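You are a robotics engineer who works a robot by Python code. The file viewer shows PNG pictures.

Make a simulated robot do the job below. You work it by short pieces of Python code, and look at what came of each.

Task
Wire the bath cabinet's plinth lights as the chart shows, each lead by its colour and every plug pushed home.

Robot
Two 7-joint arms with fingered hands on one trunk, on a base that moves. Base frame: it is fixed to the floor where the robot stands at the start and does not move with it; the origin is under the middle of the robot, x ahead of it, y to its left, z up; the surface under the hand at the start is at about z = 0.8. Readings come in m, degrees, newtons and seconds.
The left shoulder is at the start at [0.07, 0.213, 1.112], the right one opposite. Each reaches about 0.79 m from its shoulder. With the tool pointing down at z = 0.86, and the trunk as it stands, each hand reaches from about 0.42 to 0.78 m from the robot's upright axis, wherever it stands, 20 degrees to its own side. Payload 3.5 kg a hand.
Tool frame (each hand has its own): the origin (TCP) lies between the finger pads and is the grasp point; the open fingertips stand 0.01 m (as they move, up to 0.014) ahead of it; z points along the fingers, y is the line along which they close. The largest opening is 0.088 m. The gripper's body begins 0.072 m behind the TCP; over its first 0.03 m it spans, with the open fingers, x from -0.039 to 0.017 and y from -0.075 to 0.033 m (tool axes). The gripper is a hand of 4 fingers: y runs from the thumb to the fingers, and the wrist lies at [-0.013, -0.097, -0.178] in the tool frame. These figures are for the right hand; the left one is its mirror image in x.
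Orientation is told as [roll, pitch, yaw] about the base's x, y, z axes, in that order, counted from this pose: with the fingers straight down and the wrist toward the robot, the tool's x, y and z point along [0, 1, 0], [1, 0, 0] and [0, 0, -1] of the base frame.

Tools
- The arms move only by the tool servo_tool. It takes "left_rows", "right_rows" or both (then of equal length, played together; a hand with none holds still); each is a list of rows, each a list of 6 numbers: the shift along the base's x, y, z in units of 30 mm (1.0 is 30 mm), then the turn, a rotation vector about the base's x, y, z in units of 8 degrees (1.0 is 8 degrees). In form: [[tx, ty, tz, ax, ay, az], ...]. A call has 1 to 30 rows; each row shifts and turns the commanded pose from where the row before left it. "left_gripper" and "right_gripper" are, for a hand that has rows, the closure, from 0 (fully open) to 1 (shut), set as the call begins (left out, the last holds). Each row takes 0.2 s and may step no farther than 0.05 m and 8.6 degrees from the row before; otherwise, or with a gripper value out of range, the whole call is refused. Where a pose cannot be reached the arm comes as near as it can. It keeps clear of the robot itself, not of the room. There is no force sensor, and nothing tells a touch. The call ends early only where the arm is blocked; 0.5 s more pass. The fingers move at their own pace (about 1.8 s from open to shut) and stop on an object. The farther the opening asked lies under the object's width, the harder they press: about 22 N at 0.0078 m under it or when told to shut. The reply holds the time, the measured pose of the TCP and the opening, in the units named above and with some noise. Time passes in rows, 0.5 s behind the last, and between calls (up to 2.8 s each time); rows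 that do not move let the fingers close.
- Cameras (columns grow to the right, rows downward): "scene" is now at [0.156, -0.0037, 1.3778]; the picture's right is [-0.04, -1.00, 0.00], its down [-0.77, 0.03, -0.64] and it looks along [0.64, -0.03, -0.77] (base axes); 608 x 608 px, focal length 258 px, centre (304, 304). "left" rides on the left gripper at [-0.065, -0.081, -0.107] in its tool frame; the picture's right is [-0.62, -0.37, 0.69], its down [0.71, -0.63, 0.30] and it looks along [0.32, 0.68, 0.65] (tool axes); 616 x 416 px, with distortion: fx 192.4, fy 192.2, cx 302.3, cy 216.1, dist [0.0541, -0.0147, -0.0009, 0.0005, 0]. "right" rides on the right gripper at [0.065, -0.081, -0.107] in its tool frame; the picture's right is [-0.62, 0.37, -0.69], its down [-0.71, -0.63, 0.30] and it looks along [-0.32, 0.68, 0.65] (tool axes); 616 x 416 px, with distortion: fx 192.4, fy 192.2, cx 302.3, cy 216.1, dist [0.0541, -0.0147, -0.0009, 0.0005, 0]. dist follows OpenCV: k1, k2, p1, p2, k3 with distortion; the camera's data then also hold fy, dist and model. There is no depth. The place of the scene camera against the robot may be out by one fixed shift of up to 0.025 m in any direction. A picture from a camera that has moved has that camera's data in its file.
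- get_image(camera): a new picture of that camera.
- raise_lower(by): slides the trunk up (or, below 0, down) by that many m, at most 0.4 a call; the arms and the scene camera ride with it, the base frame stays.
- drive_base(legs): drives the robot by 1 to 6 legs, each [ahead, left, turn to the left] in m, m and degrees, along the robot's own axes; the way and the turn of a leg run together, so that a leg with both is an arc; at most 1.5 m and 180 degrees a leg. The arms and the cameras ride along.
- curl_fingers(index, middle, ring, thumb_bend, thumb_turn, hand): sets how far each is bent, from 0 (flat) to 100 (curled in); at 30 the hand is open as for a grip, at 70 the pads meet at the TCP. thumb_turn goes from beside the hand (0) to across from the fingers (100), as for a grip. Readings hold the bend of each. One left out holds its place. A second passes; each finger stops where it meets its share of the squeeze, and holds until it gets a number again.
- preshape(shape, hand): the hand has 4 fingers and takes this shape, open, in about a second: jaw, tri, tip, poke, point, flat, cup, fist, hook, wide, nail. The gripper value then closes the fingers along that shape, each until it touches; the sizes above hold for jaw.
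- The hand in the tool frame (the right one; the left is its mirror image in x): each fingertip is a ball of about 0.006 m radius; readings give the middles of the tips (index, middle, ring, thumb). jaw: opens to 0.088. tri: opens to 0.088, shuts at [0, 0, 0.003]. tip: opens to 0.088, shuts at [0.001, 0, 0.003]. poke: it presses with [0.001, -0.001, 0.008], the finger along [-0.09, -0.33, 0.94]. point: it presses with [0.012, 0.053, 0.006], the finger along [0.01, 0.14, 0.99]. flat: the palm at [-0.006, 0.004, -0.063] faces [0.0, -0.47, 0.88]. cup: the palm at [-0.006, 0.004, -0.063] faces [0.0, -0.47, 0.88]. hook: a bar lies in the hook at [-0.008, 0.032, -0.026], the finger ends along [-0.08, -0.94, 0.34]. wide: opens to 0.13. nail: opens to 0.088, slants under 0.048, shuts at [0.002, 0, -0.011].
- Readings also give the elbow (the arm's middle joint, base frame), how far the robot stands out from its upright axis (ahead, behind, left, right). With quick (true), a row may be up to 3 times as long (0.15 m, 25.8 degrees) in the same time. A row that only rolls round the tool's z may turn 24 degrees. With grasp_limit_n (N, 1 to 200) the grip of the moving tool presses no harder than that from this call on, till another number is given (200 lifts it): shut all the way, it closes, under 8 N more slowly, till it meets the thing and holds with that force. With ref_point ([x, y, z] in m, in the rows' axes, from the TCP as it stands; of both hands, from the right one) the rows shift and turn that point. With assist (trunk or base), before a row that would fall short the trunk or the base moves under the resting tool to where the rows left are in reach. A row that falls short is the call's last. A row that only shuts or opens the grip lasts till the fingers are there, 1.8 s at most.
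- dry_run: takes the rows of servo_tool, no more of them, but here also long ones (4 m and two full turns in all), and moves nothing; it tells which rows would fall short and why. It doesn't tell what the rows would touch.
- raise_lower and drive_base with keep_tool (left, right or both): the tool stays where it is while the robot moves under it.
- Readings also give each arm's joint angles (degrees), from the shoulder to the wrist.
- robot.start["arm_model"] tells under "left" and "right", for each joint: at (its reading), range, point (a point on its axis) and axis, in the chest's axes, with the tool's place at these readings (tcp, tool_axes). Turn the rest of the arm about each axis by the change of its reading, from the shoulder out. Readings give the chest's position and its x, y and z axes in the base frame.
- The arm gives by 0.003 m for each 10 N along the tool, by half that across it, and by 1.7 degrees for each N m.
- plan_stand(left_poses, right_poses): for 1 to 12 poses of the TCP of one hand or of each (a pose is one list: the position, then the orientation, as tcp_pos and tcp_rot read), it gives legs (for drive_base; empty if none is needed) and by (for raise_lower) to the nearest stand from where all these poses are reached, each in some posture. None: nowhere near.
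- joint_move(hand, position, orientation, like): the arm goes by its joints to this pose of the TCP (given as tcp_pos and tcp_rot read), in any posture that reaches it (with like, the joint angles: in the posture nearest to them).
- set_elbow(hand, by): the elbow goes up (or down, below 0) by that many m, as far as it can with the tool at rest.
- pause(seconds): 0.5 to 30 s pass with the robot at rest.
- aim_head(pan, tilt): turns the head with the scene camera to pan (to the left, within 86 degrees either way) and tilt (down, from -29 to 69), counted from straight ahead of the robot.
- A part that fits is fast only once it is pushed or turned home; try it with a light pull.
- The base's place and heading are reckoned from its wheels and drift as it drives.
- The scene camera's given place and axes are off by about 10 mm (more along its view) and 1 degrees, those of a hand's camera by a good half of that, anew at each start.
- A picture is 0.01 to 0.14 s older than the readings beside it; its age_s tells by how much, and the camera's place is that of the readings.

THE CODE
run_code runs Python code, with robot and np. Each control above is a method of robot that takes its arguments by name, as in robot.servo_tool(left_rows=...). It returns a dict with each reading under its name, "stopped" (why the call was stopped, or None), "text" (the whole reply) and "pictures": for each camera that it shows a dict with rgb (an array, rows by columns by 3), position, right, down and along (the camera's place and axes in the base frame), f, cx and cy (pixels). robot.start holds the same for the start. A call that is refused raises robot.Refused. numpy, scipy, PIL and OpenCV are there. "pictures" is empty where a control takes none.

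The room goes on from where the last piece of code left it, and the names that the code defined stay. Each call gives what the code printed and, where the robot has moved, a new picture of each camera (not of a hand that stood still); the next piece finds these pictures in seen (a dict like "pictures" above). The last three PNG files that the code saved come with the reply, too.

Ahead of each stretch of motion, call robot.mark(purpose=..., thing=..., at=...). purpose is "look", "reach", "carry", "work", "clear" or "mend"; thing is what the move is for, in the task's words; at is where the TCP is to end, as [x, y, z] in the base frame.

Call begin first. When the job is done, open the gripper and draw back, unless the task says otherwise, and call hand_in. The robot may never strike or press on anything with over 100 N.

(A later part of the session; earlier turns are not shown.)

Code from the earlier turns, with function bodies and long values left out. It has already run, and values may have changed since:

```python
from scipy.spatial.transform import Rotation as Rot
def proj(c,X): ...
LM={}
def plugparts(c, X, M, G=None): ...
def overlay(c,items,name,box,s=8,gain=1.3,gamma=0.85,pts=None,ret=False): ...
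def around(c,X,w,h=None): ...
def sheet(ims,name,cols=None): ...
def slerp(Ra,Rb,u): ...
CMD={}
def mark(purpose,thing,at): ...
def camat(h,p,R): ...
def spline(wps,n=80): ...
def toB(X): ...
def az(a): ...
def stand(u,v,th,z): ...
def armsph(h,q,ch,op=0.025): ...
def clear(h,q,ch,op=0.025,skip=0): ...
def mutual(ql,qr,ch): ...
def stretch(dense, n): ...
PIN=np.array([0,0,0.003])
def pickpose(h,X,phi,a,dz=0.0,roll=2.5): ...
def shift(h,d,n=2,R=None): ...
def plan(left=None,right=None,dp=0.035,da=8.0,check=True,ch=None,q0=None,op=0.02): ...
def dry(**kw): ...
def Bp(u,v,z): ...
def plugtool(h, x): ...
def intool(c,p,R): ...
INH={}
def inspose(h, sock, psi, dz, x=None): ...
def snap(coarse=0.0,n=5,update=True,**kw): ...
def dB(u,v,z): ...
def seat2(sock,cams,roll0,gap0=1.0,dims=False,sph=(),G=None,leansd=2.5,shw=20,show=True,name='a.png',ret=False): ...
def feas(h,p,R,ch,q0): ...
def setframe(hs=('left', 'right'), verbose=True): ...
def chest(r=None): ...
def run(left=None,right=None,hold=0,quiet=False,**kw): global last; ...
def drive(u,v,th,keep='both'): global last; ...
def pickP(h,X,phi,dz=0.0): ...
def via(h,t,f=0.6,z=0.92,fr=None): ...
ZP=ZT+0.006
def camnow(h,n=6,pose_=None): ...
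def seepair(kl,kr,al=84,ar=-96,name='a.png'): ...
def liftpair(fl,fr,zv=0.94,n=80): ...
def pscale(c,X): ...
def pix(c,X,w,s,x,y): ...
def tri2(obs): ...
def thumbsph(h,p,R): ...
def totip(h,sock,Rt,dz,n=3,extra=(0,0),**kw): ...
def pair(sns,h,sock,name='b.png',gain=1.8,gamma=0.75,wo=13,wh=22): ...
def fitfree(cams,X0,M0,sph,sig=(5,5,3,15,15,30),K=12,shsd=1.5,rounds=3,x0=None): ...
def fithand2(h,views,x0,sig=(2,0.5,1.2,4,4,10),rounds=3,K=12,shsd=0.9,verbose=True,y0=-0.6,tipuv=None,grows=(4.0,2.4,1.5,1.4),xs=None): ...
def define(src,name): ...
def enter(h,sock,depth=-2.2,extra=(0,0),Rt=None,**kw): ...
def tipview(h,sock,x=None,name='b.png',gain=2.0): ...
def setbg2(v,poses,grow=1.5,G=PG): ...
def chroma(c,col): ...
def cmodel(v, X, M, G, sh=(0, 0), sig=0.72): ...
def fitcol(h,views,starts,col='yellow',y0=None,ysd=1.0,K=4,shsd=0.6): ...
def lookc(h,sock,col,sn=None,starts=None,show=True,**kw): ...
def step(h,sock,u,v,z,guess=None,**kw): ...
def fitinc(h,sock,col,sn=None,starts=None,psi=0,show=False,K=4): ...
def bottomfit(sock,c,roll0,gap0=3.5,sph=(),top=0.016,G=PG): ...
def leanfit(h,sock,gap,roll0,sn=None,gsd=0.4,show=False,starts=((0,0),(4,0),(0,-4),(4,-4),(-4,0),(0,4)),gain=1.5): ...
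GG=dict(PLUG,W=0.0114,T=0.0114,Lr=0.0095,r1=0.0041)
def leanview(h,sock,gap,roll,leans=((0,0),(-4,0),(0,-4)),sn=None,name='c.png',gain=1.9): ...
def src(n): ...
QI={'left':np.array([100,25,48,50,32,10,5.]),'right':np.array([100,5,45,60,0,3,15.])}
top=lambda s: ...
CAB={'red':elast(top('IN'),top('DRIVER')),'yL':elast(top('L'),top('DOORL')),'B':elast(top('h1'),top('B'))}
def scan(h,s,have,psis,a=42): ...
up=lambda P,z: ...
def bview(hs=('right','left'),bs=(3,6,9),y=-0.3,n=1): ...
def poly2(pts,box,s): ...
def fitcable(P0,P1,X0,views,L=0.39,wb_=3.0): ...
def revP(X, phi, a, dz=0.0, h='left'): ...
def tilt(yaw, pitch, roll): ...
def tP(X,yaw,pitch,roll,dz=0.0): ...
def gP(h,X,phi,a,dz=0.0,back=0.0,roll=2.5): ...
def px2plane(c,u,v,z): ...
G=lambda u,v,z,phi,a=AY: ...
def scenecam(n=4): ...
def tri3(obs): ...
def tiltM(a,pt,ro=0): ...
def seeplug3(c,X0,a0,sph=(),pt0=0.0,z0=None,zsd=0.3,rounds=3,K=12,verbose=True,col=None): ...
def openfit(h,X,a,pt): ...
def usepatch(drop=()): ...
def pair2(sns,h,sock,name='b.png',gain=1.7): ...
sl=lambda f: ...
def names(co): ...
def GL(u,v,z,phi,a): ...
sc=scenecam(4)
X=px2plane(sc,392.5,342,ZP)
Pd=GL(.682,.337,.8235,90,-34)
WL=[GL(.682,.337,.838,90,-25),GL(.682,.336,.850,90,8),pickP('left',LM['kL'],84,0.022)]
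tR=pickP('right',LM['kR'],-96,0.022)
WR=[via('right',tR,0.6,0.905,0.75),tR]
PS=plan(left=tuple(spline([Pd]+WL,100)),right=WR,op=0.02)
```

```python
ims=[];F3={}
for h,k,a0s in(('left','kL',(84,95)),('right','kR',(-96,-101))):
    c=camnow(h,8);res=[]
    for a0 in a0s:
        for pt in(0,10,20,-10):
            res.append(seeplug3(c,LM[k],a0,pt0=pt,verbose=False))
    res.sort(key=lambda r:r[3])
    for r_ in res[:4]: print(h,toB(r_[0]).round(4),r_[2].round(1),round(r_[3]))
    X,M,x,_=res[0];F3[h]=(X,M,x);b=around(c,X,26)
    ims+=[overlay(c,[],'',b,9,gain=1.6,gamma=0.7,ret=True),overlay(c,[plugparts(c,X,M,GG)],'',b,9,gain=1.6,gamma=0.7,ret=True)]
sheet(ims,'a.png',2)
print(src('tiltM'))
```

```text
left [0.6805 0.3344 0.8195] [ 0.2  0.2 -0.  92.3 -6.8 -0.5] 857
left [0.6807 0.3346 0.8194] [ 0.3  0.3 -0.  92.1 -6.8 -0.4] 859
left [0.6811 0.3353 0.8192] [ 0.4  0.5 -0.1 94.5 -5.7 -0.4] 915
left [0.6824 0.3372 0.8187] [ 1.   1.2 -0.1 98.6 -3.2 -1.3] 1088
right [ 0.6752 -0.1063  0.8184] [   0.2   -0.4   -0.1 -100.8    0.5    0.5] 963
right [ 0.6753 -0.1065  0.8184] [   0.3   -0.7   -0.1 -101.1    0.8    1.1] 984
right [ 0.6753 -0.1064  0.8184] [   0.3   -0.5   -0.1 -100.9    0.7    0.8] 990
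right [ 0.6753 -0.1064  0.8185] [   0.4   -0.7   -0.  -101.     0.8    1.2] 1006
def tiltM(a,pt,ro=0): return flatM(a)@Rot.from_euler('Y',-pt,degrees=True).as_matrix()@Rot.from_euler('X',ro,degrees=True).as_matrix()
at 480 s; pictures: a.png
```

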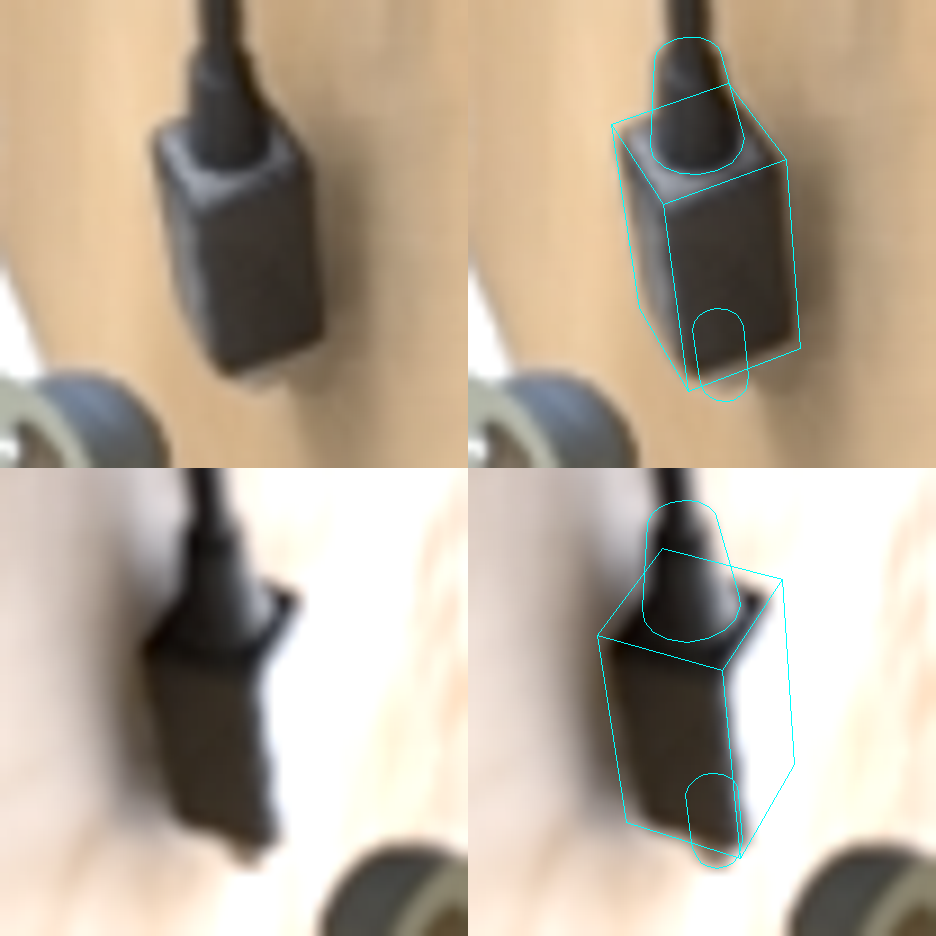

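```python
h='left';c=camnow(h,10);X,M,x=F3[h]
for i in range(3):
    X,M,x,cost=seeplug3(c,X,x[3]-2,pt0=x[4]-1)
F3[h]=(X,M,x);print(M[:,0])
def desc2(T):
    PS={}
    for h,(pt,Rt) in T.items():
        p,R=CMD[h];d=pt-p;ps=[(p,R)]
        for t in[.3,.62,.87,1]:
            k=min(1,t*1.6);ps.append((p+np.array([d[0],d[1],0])*k+[0,0,d[2]*t],slerp(R,Rt,k)))
        PS[h]=ps;print(h,'go',(toB(d)*1000).round(1),'turn',np.degrees(Rot.from_matrix(Rt@R.T).magnitude()).round(1))
    return PS
T={'left':pickpose('left',F3['left'][0],F3['left'][2][3]-1,36,0.0008),'right':pickpose('right',F3['right'][0],-100.5,42,0.0003)}
PS=desc2(T);dry(**PS)
for h in T: print(feas(h,*T[h],chest(),np.array(last[h+'_joint angles'])))
```

```text
plug B [0.6805 0.3341 0.8194] az 93.0 pitch -6.6 roll -0.7 dz -0.0 cost 852
plug B [0.6806 0.3342 0.8193] az 93.6 pitch -6.3 roll -0.6 dz -0.0 cost 870
plug B [0.6806 0.3343 0.8194] az 93.5 pitch -6.3 roll -0.7 dz -0.1 cost 865
[-0.06    0.9921 -0.1106]
left go [  0.6  -2.  -22.2] turn 10.2
right go [  0.9   1.2 -23.1] turn 4.5
every row is in reach
(np.True_, array([117.7969, -11.1184,  34.9765, 107.1504,  73.0544,  10.8077,  16.8026]), np.float64(9.881642931301755))
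(np.True_, array([118.2383,  -7.0922,  26.2923, 115.9149,  71.0825,  19.601 ,  16.5562]), np.float64(12.917546478908775))
at 480 s; pictures: scene
```

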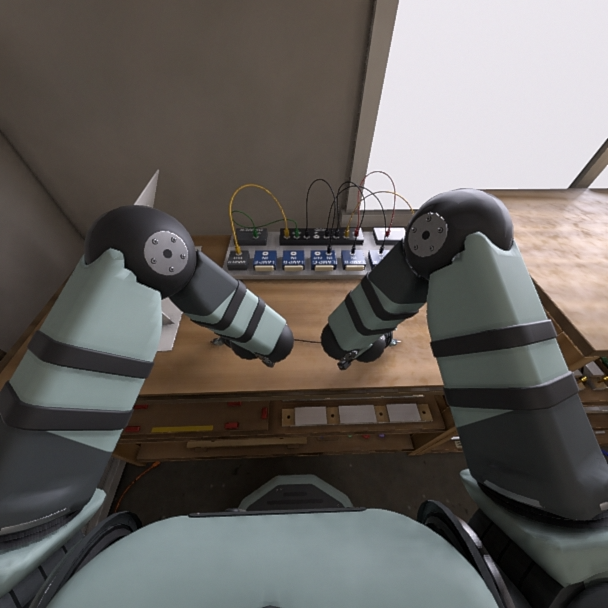

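```python
mark('reach','black lead',T['right'][0])
run(**PS)
ims=openfit('left',F3['left'][0],93,-6.4)+openfit('right',F3['right'][0],-100.8,0.5)
sheet(ims,'a.png',3)
```

```text
left cmd B [0.6815 0.3276 0.8226] read-cmd [-2.   1.9  0.2] rot [-0.1  0.1 -0.2] tips [[-0.3, 17.6, 3.9], [-0.3, -18.5, 3.3]] q [118, -11, 35, 108, 73, 11, 17]
right cmd B [ 0.6756 -0.0993  0.8209] read-cmd [ 0.3  1.3 -0.2] rot [0.1 0.2 0.2] tips [[-0.1, 18.2, 2.8], [-1.2, -17.9, 1.9]] q [119, -7, 26, 116, 71, 20, 16]
t 481.1
plug B [0.6811 0.3387 0.8187] az 102.0 pitch -2.8 roll -0.3 dz -0.1 cost 517
left b 7.9 y 2.0 dz -1.6
plug B [ 0.6736 -0.1066  0.8181] az -106.1 pitch 2.3 roll 1.4 dz -0.6 cost 728
right b 6.2 y -1.6 dz -0.5
at 481 s; pictures: scene, right, left, a.png
```

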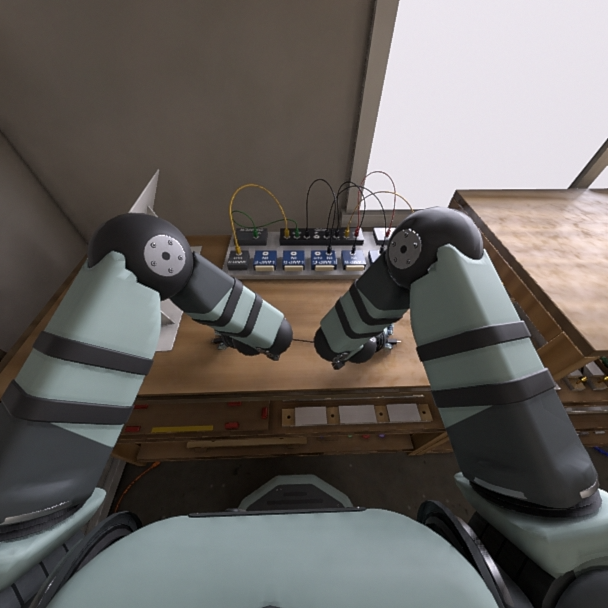

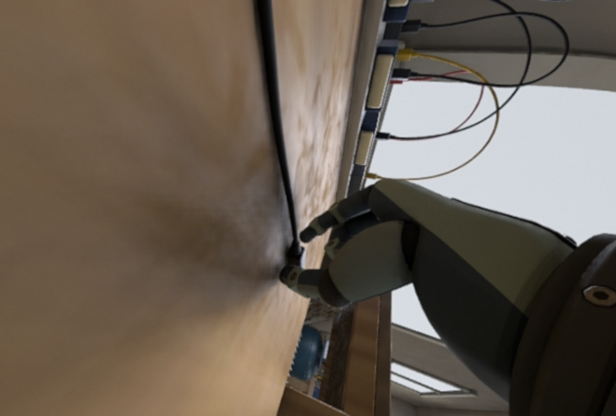

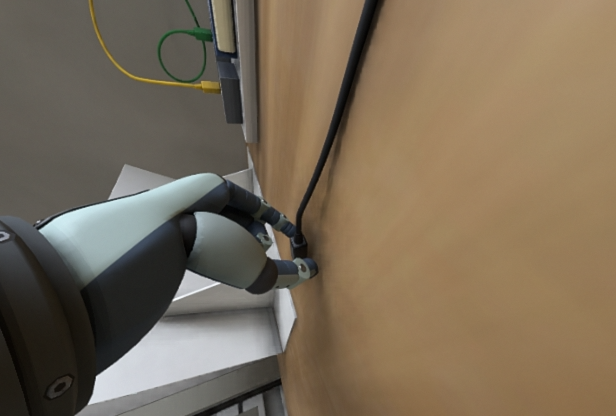

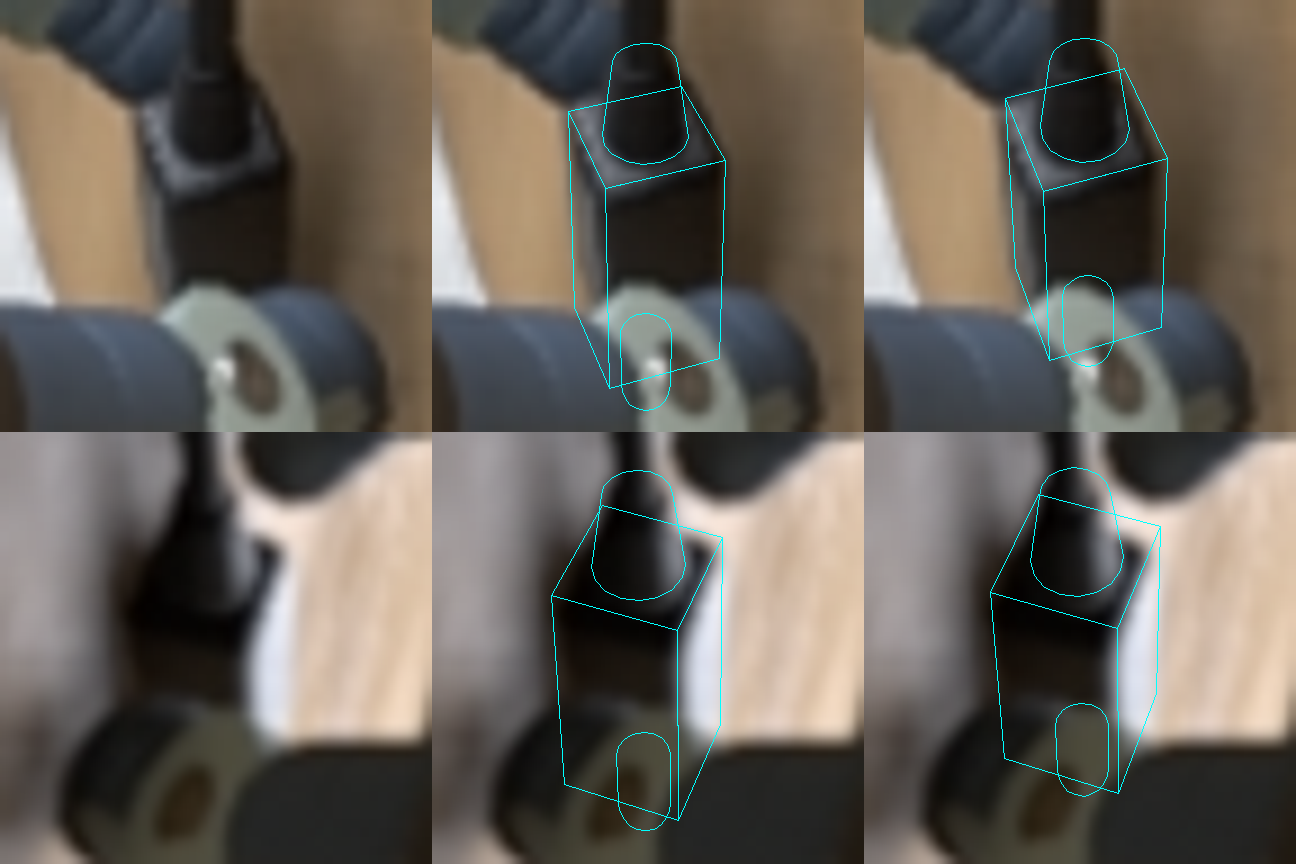

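```python
run(left=shift('left',dB(0.4,0.3,-0.6),1),right=shift('right',dB(-0.3,0,0.5),1),quiet=True)
run(hold=3,left_gripper=1,right_gripper=1,grasp_limit_n=10)
bview()
```

```text
t 481.7
left cmd B [0.6819 0.3279 0.822 ] read-cmd [-1.3  1.2  1. ] rot [-0.1  0.1 -0.3] tips [[-1.4, 6.9, 2.1], [0.6, -11.8, 1.8]] q [118, -11, 35, 108, 73, 11, 17]
right cmd B [ 0.6753 -0.0993  0.8214] read-cmd [ 0.2  1.3 -1. ] rot [0.2 0.2 0.3] tips [[1.2, 10.9, 3.5], [-0.2, -10.6, 1.9]] q [119, -7, 26, 116, 71, 20, 17]
t 484.1
at 484 s; pictures: scene, right, left, a.png
```

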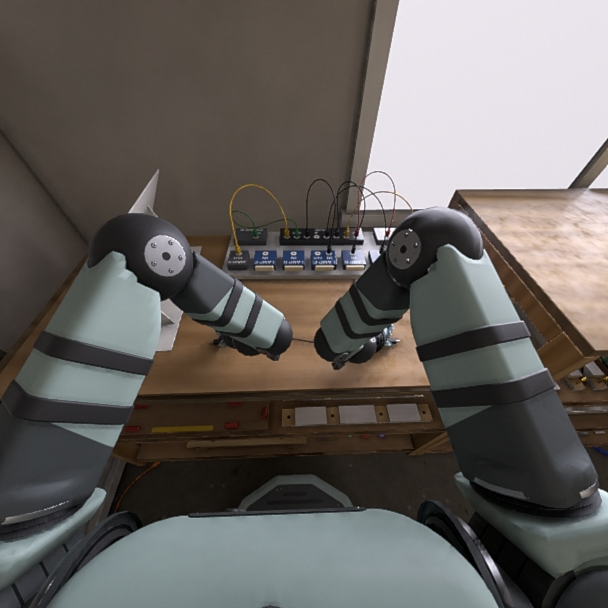

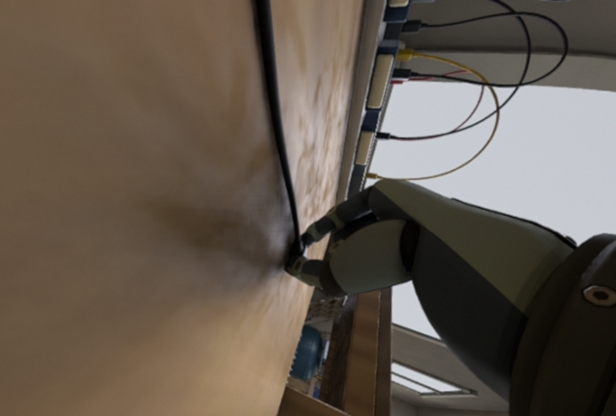

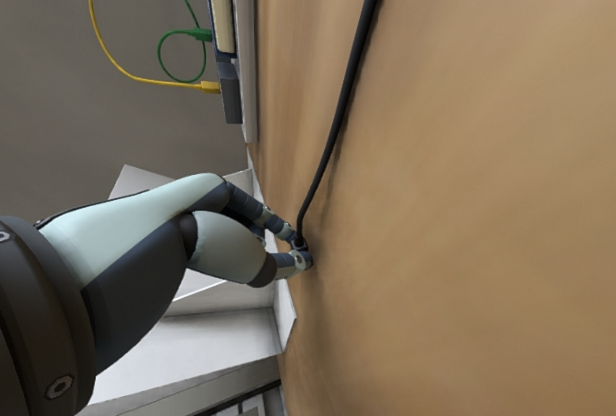

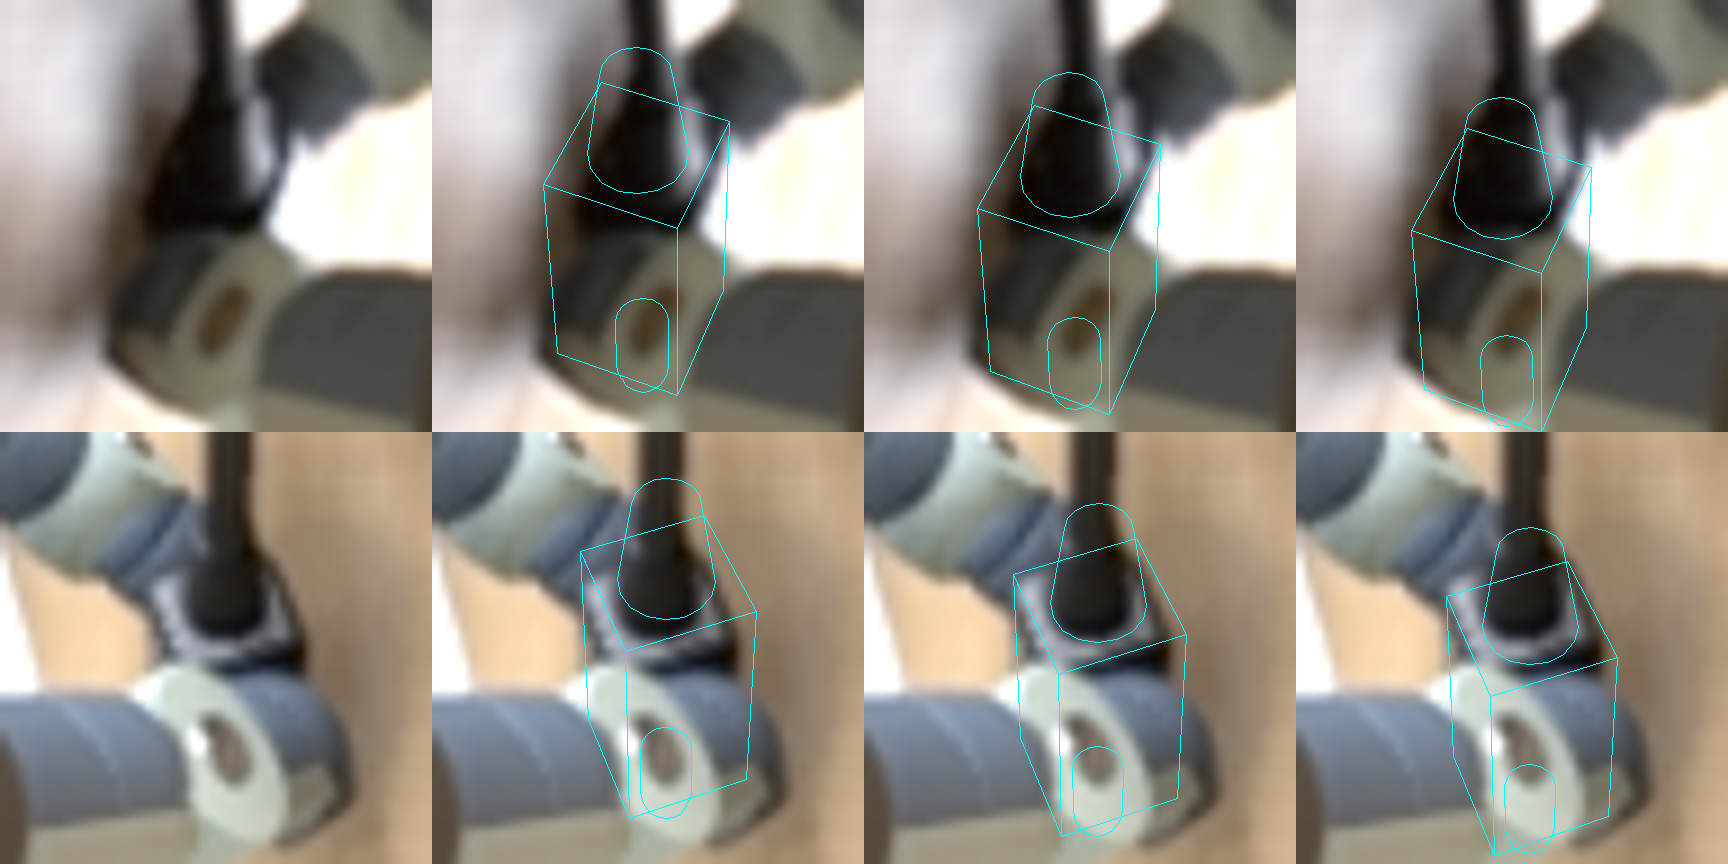

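```python
ims=[]
for h,y0 in(('right',0.1),('left',-2.4)):
    c=camnow(h,8);v=intool(c,*CMD[h])
    x,Vs=fithand2(h,[v],np.array([5.,y0,0.7,42,0,0]),sig=(2,1.0,1.5,5,4,10),y0=y0,verbose=False,grows=(3.0,2.0,1.5,1.4));print(h,x.round(1));INH[h]=x
    b_=around(v,PIN,24);ims+=[overlay(v,[],'',b_,9,gain=1.8,gamma=0.7,ret=True),overlay(v,[plugparts(v,*plugtool(h,x),GG)],'',b_,9,gain=1.8,gamma=0.7,ret=True)]
sheet(ims,'a.png',2)
scan('right','h3',[],range(-10,50,5))
scan('left','h3',[],range(-60,20,10))
insgrid('right','h3',[5,12,20],np.arange(0.05,0.22,0.04),range(5,40,5))
for k in CAB: print(k,toB(CAB[k][::4]).round(3).tolist())
```

```text
right [ 4.7  0.2  0.8 44.5 -1.  -5. ]
left [ 4.4 -2.   0.4 42.8 -0.4  0.2]
right h3 [] a 42 -10:5Ci3 -5:7Ci3 0:9A2 5:7A2 10:5A2 15:3A2 20:2A2 25:-3Ci10 30:-10Ci10 35:-16Ci10 40:-20Ci13 45:-29Ci13
left h3 [] a 42 -60:-7Ci4 -50:-12Ci11 -40:-15Ci11 -30:-8Ci12 -20:-15Ci13 -10:-33Ci13 0:-28Ci13 10:-21B14
right h3 psis [5, 12, 20]
     th             5            10            15            20            25            30            35
v  0.05 |   .   .   . |   .   .   . |   .   .   . |   .   .  10 |   .  13  15 |  16  18  29 |  20  27  29
v  0.09 |   .   .   . |   .   .   . |   .   .   9 |   .  12  15 |  15  17  30 |  19  27  31 |  27  26  31
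v  0.13 |   .   .   . |   .   .   . |   .   9  13 |  12  15  26 |  18  27  33 |  24  29  33 |  25  27  34
v  0.17 |   .   .   . |   .   .  11 |   .  13  22 |  16  20  35 |  22  29  37 |  29  30  38 |  23  29  40
v  0.21 |   .   .   . |   .  11  14 |  14  15  33 |  16  31  40 |  29  32  41 |  26  32  42 |  27  33  42
red [[1.069, -0.069, 0.892], [1.075, -0.063, 0.948], [1.093, -0.064, 1.004], [1.115, -0.096, 1.049], [1.115, -0.15, 1.049], [1.092, -0.181, 1.004], [1.075, -0.182, 0.948], [1.069, -0.175, 0.892]]
yL [[1.07, -0.035, 0.892], [1.065, -0.04, 0.948], [1.049, -0.058, 0.999], [1.024, -0.097, 1.031], [1.0, -0.147, 1.031], [0.985, -0.19, 0.999], [0.98, -0.214, 0.948], [0.98, -0.22, 0.892]]
B [[1.07, -0.001, 0.892], [1.076, 0.002, 0.948], [1.077, 0.002, 1.004], [1.049, -0.011, 1.05], [1.001, -0.035, 1.05], [0.974, -0.049, 1.004], [0.974, -0.048, 0.948], [0.981, -0.045, 0.892]]
A [[1.07, 0.033, 0.892], [1.068, 0.029, 0.948], [1.058, 0.011, 1.001], [1.038, -0.027, 1.035], [1.012, -0.076, 1.035], [0.992, -0.114, 1.001], [0.982, -0.132, 0.948], [0.98, -0.135, 0.892]]
Ci [[1.07, 0.101, 0.892], [1.074, 0.104, 0.948], [1.073, 0.103, 1.004], [1.047, 0.083, 1.049], [1.004, 0.05, 1.049], [0.978, 0.03, 1.004], [0.977, 0.029, 0.948], [0.981, 0.032, 0.892]]
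g [[1.07, 0.135, 0.892], [1.078, 0.17, 0.921], [1.09, 0.222, 0.898], [1.094, 0.272, 0.879], [1.095, 0.327, 0.885], [1.09, 0.347, 0.932], [1.077, 0.298, 0.941], [1.071, 0.275, 0.892]]
yR [[1.07, 0.169, 0.892], [1.069, 0.17, 0.948], [1.061, 0.185, 1.002], [1.04, 0.22, 1.039], [1.012, 0.268, 1.039], [0.991, 0.304, 1.002], [0.983, 0.318, 0.948], [0.982, 0.32, 0.892]]
at 484 s; pictures: a.png
```

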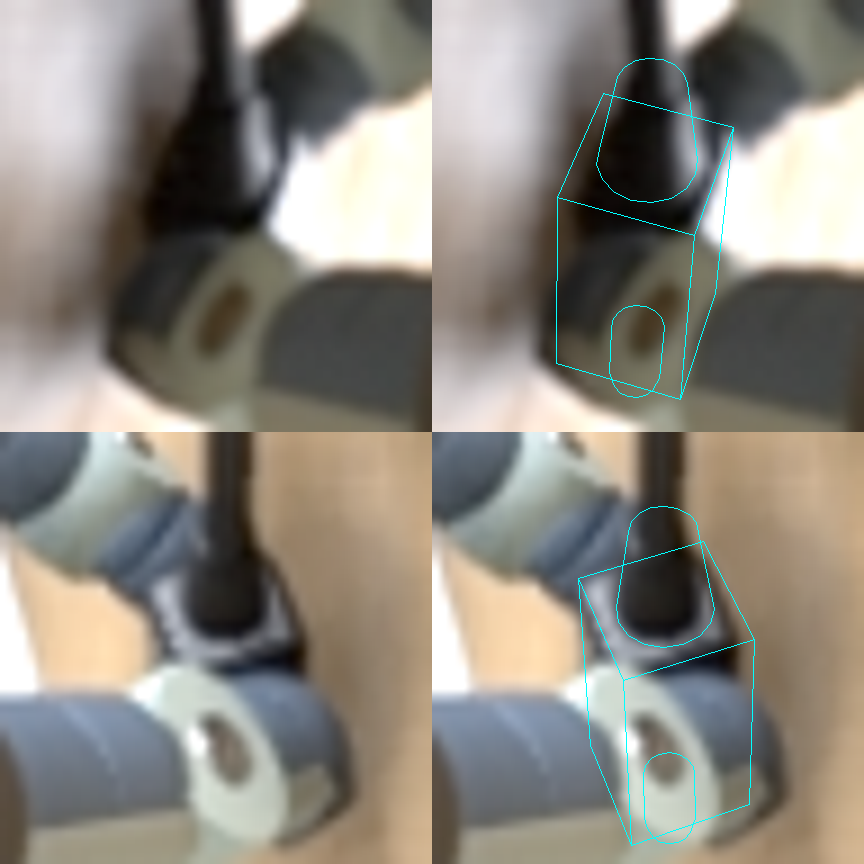

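```python
goal=(0.238,0.15,24,1.094);chg=stand(*goal)
def plugtop(h,P_,x=None):
    X,M=plugtool(h,INH[h] if x is None else x);return P_[0]+P_[1]@(X-M[:,0]*0.020)
PR=inspose('right','h3',10,-0.008)
okr,qr,mr=feas('right',*PR,chg,QI['right']);print(okr,qr.round(0),mr,cabclear('right',*PR,allk=True)[:3])
for (u,v,z,ps) in[(0.93,0.27,0.03,-45),(0.92,0.28,0.02,-45),(0.92,0.30,0.02,-50),(0.90,0.28,0.02,-35),(0.93,0.30,0.02,-60),(0.90,0.30,0.02,-45),(0.92,0.30,0.06,-50)]:
    PL=inspose('left',Bp(u,v,0.858),ps,z);ok,ql,ml=feas('left',*PL,chg,QI['left'])
    E=elast(plugtop('right',PR),plugtop('left',PL));cam=camat('left',*PL)
    print((u,v,z,ps),ok,ql.round(0),round(ml),'mut',mutual(ql,qr,chg),clear('left',ql,chg),cabclear('left',*PL),'own cable',cabclear('right',*PR,cab={'n':E[3:]},skip=3),'cam',toB(cam['position']).round(3),proj(cam,LM['h3']).round(0))
```

```text
True [ 90.   3.  12.  21.  55. -12.  70.] 18.876797333549014 [(0.004, 'A', 2), (0.009, 'Ci', 9), (0.032, 'yR', 11)]
(0.93, 0.27, 0.03, -45) True [ 95. -12.  69.  45.  32.  16.   7.] 9 mut -0.004 (0.05, 'mods', 0) (0.042, 'yR', 2) own cable (0.001, 'n', 11) cam [0.846 0.231 1.034] [521. 247.]
(0.92, 0.28, 0.02, -45) True [95. -9. 68. 51. 31. 19.  8.] 12 mut 0.005 (0.04, 'mods', 0) (0.048, 'yR', 2) own cable (-0.009, 'n', 11) cam [0.836 0.241 1.024] [536. 238.]
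(0.92, 0.3, 0.02, -50) True [97. -5. 63. 52. 25. 12.  6.] 16 mut 0.031 (0.04, 'mods', 0) (0.044, 'yR', 0) own cable (-0.018, 'n', 11) cam [0.833 0.268 1.024] [537. 227.]
(0.9, 0.28, 0.02, -35) True [ 97. -10.  70.  58.  42.  31.  21.] 11 mut -0.001 (0.042, 'mods', 0) (0.069, 'yR', 0) own cable (-0.009, 'n', 11) cam [0.824 0.227 1.024] [579. 260.]
(0.93, 0.3, 0.02, -60) True [93. -7. 64. 41. 19. -3. -5.] 14 mut 0.045 (0.032, 'chart', 20) (0.03, 'yR', 2) own cable (-0.018, 'n', 11) cam [0.839 0.284 1.024] [497. 207.]
(0.9, 0.3, 0.02, -45) True [99. -3. 63. 63. 29. 21. 14.] 18 mut 0.031 (0.041, 'mods', 0) (0.063, 'yR', 0) own cable (-0.01, 'n', 11) cam [0.816 0.261 1.024] [553. 231.]
(0.92, 0.3, 0.06, -50) True [102.  -5.  63.  54.  28.   9.  10.] 16 mut 0.045 (0.054, 'chart', 20) (0.045, 'yR', 0) own cable (-0.01, 'n', 11) cam [0.833 0.268 1.064] [511. 249.]
at 484 s; pictures: none, as the robot has not moved
```

```python
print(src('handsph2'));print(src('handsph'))
def tiltpose(h,X,psi,pitch):
    # plug centre at X, hand heading psi, pitched up by pitch (deg) from the plugging attitude
    p,R=inspose(h,X,psi,0.0);ax=np.cross(az(psi-6.4),[0,0,1.]);R=Rot.from_rotvec(ax*np.radians(pitch)).as_matrix()@R
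    return np.array(X)-R@plugtool(h,INH[h])[0],R
def rayclear(cam,T_,S,r_):
    a=cam['position'];d=T_-a;L=np.linalg.norm(d);d=d/L;t=np.clip((S-a)@d,0,L);return (np.linalg.norm(S-a-t[:,None]*d,axis=1)-r_)
PRh=inspose('right','h3',10,0.0045);_,qrh,_=feas('right',*PRh,chg,qr)
S1,r1=handsph2('right',*PRh,0.008);S2,r2=armsph('right',qrh,chg,0.008);S=np.vstack([S1,S2[-16:]]);rr=np.r_[r1,r2[-16:]]
Sp=np.array([LM[k]+[0,0,z] for k in('h4','DIM','R','DOORR','Ci') for z in(0.005,0.015,0.025)]);S=np.vstack([S,Sp]);rr=np.r_[rr,np.full(len(Sp),0.007)]
res=[]
import itertools
for u,v,z,ps,pt in itertools.product((0.87,0.90,0.93,0.96),(0.22,0.25,0.28,0.31),(0.885,0.91),(-80,-65,-50,-35),(0,15,30)):
    PL=tiltpose('left',Bp(u,v,z),ps,pt);cam=camat('left',*PL);px=proj(cam,LM['h3'])
    if not(330<px[0]<590 and 20<px[1]<395): continue
    vis=rayclear(cam,LM['h3']+[0,0,0.006],S,rr).min()
    if vis<-0.004: continue
    cc=cabclear('left',*PL)[0]
    if cc<0.012: continue
    ok,ql,ml=feas('left',*PL,chg,QI['left'])
    if not ok: continue
    res.append((round(vis,3),(u,v,z,ps,pt),round(ml),mutual(ql,qrh,chg),clear('left',ql,chg)[:2],cc,px.round(0),toB(cam['position']).round(2)))
res.sort(key=lambda r:-r[0])
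for r_ in [r_ for r_ in res if r_[3]>0.01 and r_[4][0]>0.015][:25]: print(r_)
print(len(res))
```

```text
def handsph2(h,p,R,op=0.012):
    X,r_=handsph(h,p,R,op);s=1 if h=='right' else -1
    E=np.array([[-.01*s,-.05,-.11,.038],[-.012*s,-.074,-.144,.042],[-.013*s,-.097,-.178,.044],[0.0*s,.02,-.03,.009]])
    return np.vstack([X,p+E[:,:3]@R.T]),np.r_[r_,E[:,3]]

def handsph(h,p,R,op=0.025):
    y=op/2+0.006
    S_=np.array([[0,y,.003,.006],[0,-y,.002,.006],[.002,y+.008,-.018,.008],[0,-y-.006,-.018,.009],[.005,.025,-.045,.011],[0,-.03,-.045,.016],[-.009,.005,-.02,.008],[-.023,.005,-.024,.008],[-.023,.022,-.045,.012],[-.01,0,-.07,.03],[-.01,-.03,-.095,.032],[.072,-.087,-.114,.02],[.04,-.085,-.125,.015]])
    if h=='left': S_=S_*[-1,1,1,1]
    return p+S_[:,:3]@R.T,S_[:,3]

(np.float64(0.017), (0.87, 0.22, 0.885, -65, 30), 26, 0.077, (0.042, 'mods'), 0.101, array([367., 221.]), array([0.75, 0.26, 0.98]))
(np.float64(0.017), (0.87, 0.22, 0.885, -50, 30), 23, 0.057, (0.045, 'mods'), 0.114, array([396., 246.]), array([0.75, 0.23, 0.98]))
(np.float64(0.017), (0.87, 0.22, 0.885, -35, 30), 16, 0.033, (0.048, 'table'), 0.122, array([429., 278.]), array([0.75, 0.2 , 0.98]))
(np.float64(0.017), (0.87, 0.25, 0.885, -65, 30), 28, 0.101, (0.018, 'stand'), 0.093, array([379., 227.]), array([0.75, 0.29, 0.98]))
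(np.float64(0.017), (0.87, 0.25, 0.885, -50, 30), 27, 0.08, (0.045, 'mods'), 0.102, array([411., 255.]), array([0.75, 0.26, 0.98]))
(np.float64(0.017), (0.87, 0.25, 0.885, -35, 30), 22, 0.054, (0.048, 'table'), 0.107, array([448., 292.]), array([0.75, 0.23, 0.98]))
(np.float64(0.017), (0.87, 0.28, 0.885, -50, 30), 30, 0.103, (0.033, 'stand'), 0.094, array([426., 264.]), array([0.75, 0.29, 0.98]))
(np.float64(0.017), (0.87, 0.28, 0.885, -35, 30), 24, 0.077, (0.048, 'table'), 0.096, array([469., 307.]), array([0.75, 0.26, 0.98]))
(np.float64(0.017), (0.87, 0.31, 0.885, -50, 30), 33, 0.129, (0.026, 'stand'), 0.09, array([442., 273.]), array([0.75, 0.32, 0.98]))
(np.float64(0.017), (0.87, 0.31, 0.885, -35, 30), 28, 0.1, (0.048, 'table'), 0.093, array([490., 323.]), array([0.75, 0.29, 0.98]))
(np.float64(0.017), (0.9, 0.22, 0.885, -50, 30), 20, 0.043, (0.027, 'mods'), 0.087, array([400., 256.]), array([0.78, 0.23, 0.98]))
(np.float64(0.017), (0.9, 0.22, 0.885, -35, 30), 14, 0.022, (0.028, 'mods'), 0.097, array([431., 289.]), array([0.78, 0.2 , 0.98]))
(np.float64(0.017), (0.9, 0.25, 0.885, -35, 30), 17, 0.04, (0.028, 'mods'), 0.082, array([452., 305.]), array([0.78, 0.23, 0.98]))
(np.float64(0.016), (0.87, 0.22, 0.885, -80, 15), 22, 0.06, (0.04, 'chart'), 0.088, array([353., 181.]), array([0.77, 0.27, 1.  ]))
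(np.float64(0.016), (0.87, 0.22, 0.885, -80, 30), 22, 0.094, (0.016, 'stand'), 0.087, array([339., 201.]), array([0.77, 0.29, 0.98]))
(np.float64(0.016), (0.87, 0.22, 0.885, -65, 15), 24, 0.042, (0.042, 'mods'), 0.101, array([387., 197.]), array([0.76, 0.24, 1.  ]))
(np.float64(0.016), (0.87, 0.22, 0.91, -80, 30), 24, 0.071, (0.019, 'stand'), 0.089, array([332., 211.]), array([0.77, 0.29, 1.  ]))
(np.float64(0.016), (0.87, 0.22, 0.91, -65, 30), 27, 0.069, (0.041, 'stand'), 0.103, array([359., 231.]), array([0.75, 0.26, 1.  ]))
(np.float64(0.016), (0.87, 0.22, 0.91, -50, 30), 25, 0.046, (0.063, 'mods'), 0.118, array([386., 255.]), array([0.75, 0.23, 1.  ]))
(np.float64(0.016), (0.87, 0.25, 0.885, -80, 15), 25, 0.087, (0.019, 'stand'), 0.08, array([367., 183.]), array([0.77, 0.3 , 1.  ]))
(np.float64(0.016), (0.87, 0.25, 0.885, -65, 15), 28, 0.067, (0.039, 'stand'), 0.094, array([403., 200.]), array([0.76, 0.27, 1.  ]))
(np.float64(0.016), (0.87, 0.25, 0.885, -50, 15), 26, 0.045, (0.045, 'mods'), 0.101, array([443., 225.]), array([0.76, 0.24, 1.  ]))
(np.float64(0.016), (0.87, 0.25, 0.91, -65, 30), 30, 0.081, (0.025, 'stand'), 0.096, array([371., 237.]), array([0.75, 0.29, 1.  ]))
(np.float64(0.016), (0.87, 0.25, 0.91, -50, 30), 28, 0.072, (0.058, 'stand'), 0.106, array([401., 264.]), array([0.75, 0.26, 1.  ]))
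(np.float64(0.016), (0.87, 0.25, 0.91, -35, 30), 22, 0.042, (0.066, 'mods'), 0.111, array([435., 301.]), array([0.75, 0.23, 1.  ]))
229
at 484 s; pictures: none, as the robot has not moved
```

```python
L_=[r_ for r_ in res if r_[3]>0.015 and r_[4][0]>0.015 and r_[0]>0.003 and r_[2]>=10]
for r_ in sorted(L_,key=lambda r:np.linalg.norm(r[7]-toB(LM['h3'])))[:22]:
    u,v,z,ps,pt=r_[1];PL=tiltpose('left',Bp(u,v,z),ps,pt)
    E=elast(plugtop('right',PR),plugtop('left',PL))
    print(r_,round(np.linalg.norm(r_[7]-toB(LM['h3'])),2),cabclear('right',*PR,cab={'n':E[3:]},skip=3)[0])
```

```text
(np.float64(0.014), (0.93, 0.28, 0.885, -35, 15), 16, 0.016, (0.023, 'mods'), 0.04, array([537., 311.]), array([0.83, 0.24, 1.  ])) 0.33 -0.014
(np.float64(0.016), (0.93, 0.25, 0.885, -35, 30), 12, 0.029, (0.016, 'mods'), 0.056, array([458., 320.]), array([0.81, 0.23, 0.98])) 0.33 -0.002
(np.float64(0.014), (0.96, 0.28, 0.91, -35, 30), 11, 0.028, (0.031, 'mods'), 0.019, array([472., 372.]), array([0.84, 0.26, 1.  ])) 0.33 -0.001
(np.float64(0.015), (0.93, 0.25, 0.885, -50, 15), 16, 0.017, (0.019, 'mods'), 0.049, array([456., 250.]), array([0.82, 0.24, 1.  ])) 0.34 -0.0
(np.float64(0.011), (0.93, 0.22, 0.91, -50, 30), 14, 0.02, (0.033, 'mods'), 0.064, array([392., 278.]), array([0.81, 0.23, 1.  ])) 0.34 0.015
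(np.float64(0.01), (0.93, 0.25, 0.91, -35, 30), 15, 0.017, (0.035, 'mods'), 0.06, array([441., 330.]), array([0.81, 0.23, 1.  ])) 0.34 0.006
(np.float64(0.017), (0.9, 0.22, 0.885, -35, 30), 14, 0.022, (0.028, 'mods'), 0.097, array([431., 289.]), array([0.78, 0.2 , 0.98])) 0.34 0.008
(np.float64(0.014), (0.93, 0.28, 0.885, -65, 0), 10, 0.033, (0.025, 'mods'), 0.028, array([468., 188.]), array([0.84, 0.27, 1.01])) 0.34 -0.012
(np.float64(0.015), (0.93, 0.31, 0.885, -35, 15), 19, 0.043, (0.023, 'mods'), 0.033, array([573., 330.]), array([0.83, 0.27, 1.  ])) 0.35 -0.012
(np.float64(0.016), (0.93, 0.28, 0.885, -35, 30), 18, 0.049, (0.016, 'mods'), 0.041, array([483., 340.]), array([0.81, 0.26, 0.98])) 0.35 -0.016
(np.float64(0.009), (0.9, 0.25, 0.885, -65, 0), 16, 0.019, (0.026, 'mods'), 0.064, array([434., 176.]), array([0.81, 0.24, 1.01])) 0.35 0.001
(np.float64(0.014), (0.93, 0.31, 0.885, -50, 0), 15, 0.038, (0.026, 'mods'), 0.029, array([565., 226.]), array([0.84, 0.28, 1.01])) 0.35 -0.015
(np.float64(0.015), (0.9, 0.28, 0.885, -35, 15), 20, 0.031, (0.028, 'mods'), 0.067, array([527., 291.]), array([0.8 , 0.24, 1.  ])) 0.35 -0.007
(np.float64(0.013), (0.93, 0.28, 0.91, -65, 0), 11, 0.033, (0.041, 'chart'), 0.029, array([458., 203.]), array([0.84, 0.27, 1.03])) 0.35 -0.004
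(np.float64(0.015), (0.93, 0.25, 0.885, -65, 15), 13, 0.041, (0.016, 'mods'), 0.036, array([418., 221.]), array([0.82, 0.27, 1.  ])) 0.35 -0.0
(np.float64(0.015), (0.93, 0.28, 0.885, -50, 15), 18, 0.043, (0.019, 'mods'), 0.037, array([481., 259.]), array([0.82, 0.27, 1.  ])) 0.35 -0.015
(np.float64(0.012), (0.9, 0.28, 0.885, -50, 0), 18, 0.022, (0.027, 'mods'), 0.064, array([516., 203.]), array([0.81, 0.25, 1.01])) 0.35 -0.009
(np.float64(0.015), (0.93, 0.22, 0.91, -65, 30), 12, 0.042, (0.031, 'mods'), 0.051, array([367., 251.]), array([0.81, 0.26, 1.  ])) 0.35 0.015
(np.float64(0.015), (0.93, 0.25, 0.91, -50, 30), 18, 0.045, (0.033, 'mods'), 0.051, array([410., 288.]), array([0.81, 0.26, 1.  ])) 0.35 0.005
(np.float64(0.015), (0.93, 0.28, 0.91, -35, 30), 19, 0.042, (0.035, 'mods'), 0.045, array([465., 349.]), array([0.81, 0.26, 1.  ])) 0.35 -0.009
(np.float64(0.013), (0.93, 0.31, 0.91, -35, 15), 20, 0.04, (0.045, 'mods'), 0.037, array([549., 341.]), array([0.83, 0.27, 1.02])) 0.35 -0.018
(np.float64(0.017), (0.9, 0.22, 0.885, -50, 30), 20, 0.043, (0.027, 'mods'), 0.087, array([400., 256.]), array([0.78, 0.23, 0.98])) 0.35 0.01
at 484 s; pictures: none, as the robot has not moved
```

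```python
FL=tiltpose('left',Bp(0.915,0.245,0.897),-55,12);FRr=inspose('right',Bp(0.90,0.05,0.858),10,0.022)
fl,fr=carried(FL,goal),carried(FRr,goal);print(toB(fl[0]).round(3),toB(fr[0]).round(3))
PS=plan(**liftpair(fl,fr),op=0.012)
qs={h:plan.Q[h][-1] for h in plan.Q};ride(goal,qs);dry(**PS)
print([round(float(np.linalg.norm(a[0]-b[0])),3) for a,b in zip(PS['left'],PS['right'])])
```

```text
[ 0.859 -0.027  0.903] [ 0.765 -0.203  0.908]
left rows 17 ikerr [0.    0.001] clear (0.028, 'table', 3, 1) end (0.061, 'mods', 8) q [96, -4, 57, 61, 7, 18, 13] min [96, -11, 35, 61, 7, 10, 13] max [131, 18, 58, 118, 73, 19, 17]
right rows 17 ikerr [0.    0.001] clear (0.027, 'table', 3, 1) end (0.087, 'table', 7) q [124, 15, 26, 103, 75, 16, 108] min [118, -7, 26, 103, 71, 13, 17] max [132, 15, 30, 121, 78, 20, 108]
left cables (0.09, 'Ci', 4, 17)
right cables (0.201, 'yL', 1, 17)
mutual (0.004, 0)
 ride left (0.04, 'mods', 0, np.float64(0.75)) (0.065, 'yR', 2) end B [0.907 0.25  0.905]
 ride right (0.053, 'mods', 0, np.float64(1.0)) (0.076, 'Ci', 0) end B [0.89  0.05  0.911]
every row is in reach
[0.427, 0.427, 0.425, 0.42, 0.412, 0.4, 0.386, 0.369, 0.35, 0.328, 0.307, 0.288, 0.269, 0.251, 0.234, 0.218, 0.206, 0.2]
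at 484 s; pictures: scene
```

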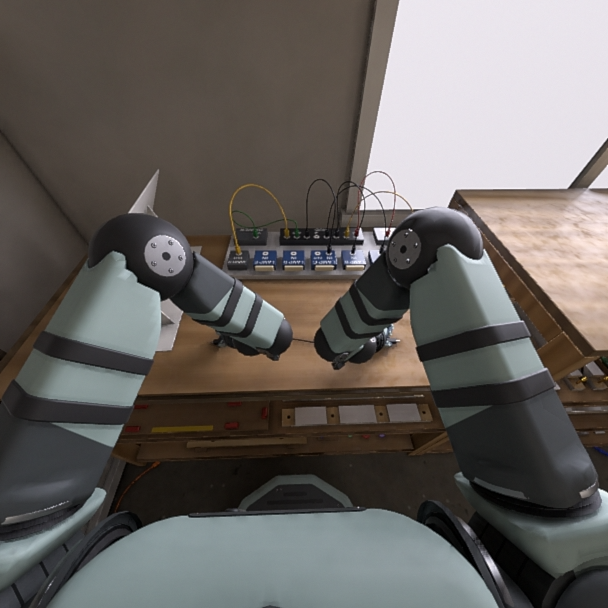

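```python
mark('carry','black lead',FRr[0])
r=run(**PS)
if not r['stopped']:
    drive(*goal[:3],keep=None)
    sn=snap(0.014,n=6,ps=0.006,rs=0.8)
```

```text
left cmd B [ 0.8589 -0.0266  0.9028] read-cmd [ 0.6 -0.6  0.4] rot [-0.1  0.1 -0.3] tips [[-1.4, 6.9, 2.1], [0.6, -11.8, 1.8]] q [96, -4, 56, 62, 7, 18, 14]
right cmd B [ 0.7648 -0.2034  0.9083] read-cmd [ 1.   0.8 -1.1] rot [-0.1  0.   0.1] tips [[1.2, 10.9, 3.5], [-0.2, -10.6, 1.9]] q [127, 7, 17, 105, 66, 12, 112]
t 488.6
drive [ 0.04  -0.006] 23.0 t 490.4 stopped None [ 0.238  0.15  24.051  1.097]
  left moved [ 85.4 264.9   1.3] [-0.2 -0.  22.7] q [96.4, -4.1, 56.1, 62.1, 6.8, 17.9, 13.7]
  right moved [158.1 235.   -0.5] [-0.2 -0.1 23. ] q [127.3, 7.4, 17.3, 105.2, 66.1, 11.6, 111.6]
left loc d [-0.6  0.8  0.1] [0.03 0.07 0.04] sd [0.83 0.41 1.01] E h3 dt dn+1 en-1 rms 0.08
right loc d [ 0.9  2.4 -0.1] [ 0.28 -0.01  0.01] sd [0.19 0.3  0.41] D Co h3 dt cot h3t cin-1 cin+1 dn-1 dn+1 hubn-1 rms 0.09
at 490 s; pictures: scene, right, left
```

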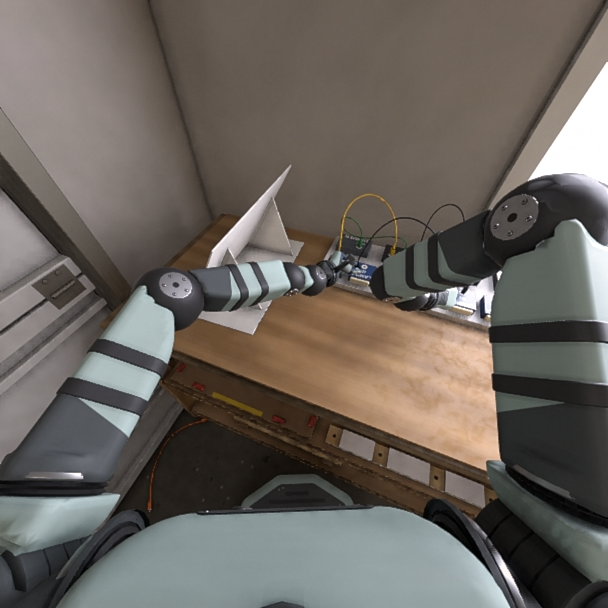

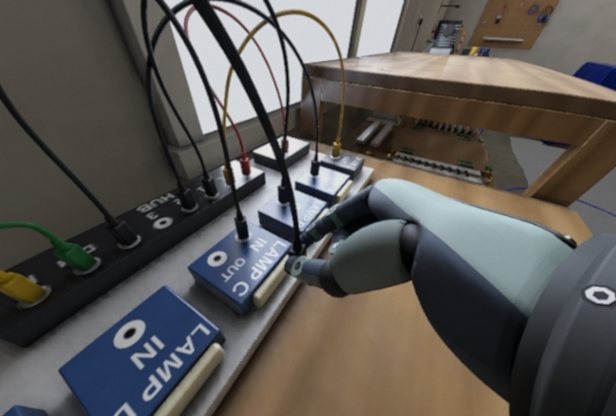

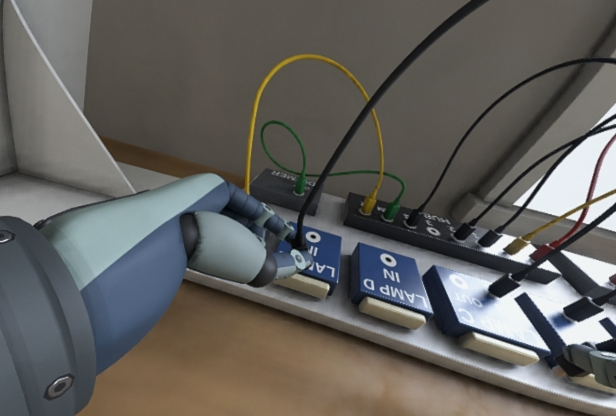

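```python
sn=snap(0.003,n=8);setframe()
ims=[]
for h in('right','left'):
    c=sn[h]['c'];ims.append(overlay(c,[proj(c,CAB[k]) for k in('Ci','A','B','yR')],'',(0,0,400,330) if h=='right' else (280,20,616,400),3,gain=1.4,ret=True))
ims[0].save('a.png');ims[1].save('b.png')
x=seat2('R',[sn['right']['c'],sn['left']['c']],136,name='c.png')
```

```text
left loc d [-0.  0.  0.] [-0.    0.01 -0.  ] sd [0.57 0.33 0.66] E h3 dt dn+1 en-1 rms 0.08
right loc d [-0. -0. -0.] [ 0.01 -0.   -0.  ] sd [0.18 0.23 0.34] D Co h3 dt cot h3t cin-1 cin+1 dn-1 dn+1 hubn-1 rms 0.09
frame yaw -0.98 off at hands [[2.8, -11.7, 0.3], [-2.2, -12.3, 0.5]] base [ 0.238  0.152 24.076  1.097]
R gap 1.92 lean u 2.6 v 1.5 roll 112 sd [0.1  0.32 0.08] shift [ 0.23 -0.15  0.78  0.04  0.    0.65] {} cost 3159
at 490 s; pictures: a.png, b.png, c.png
```

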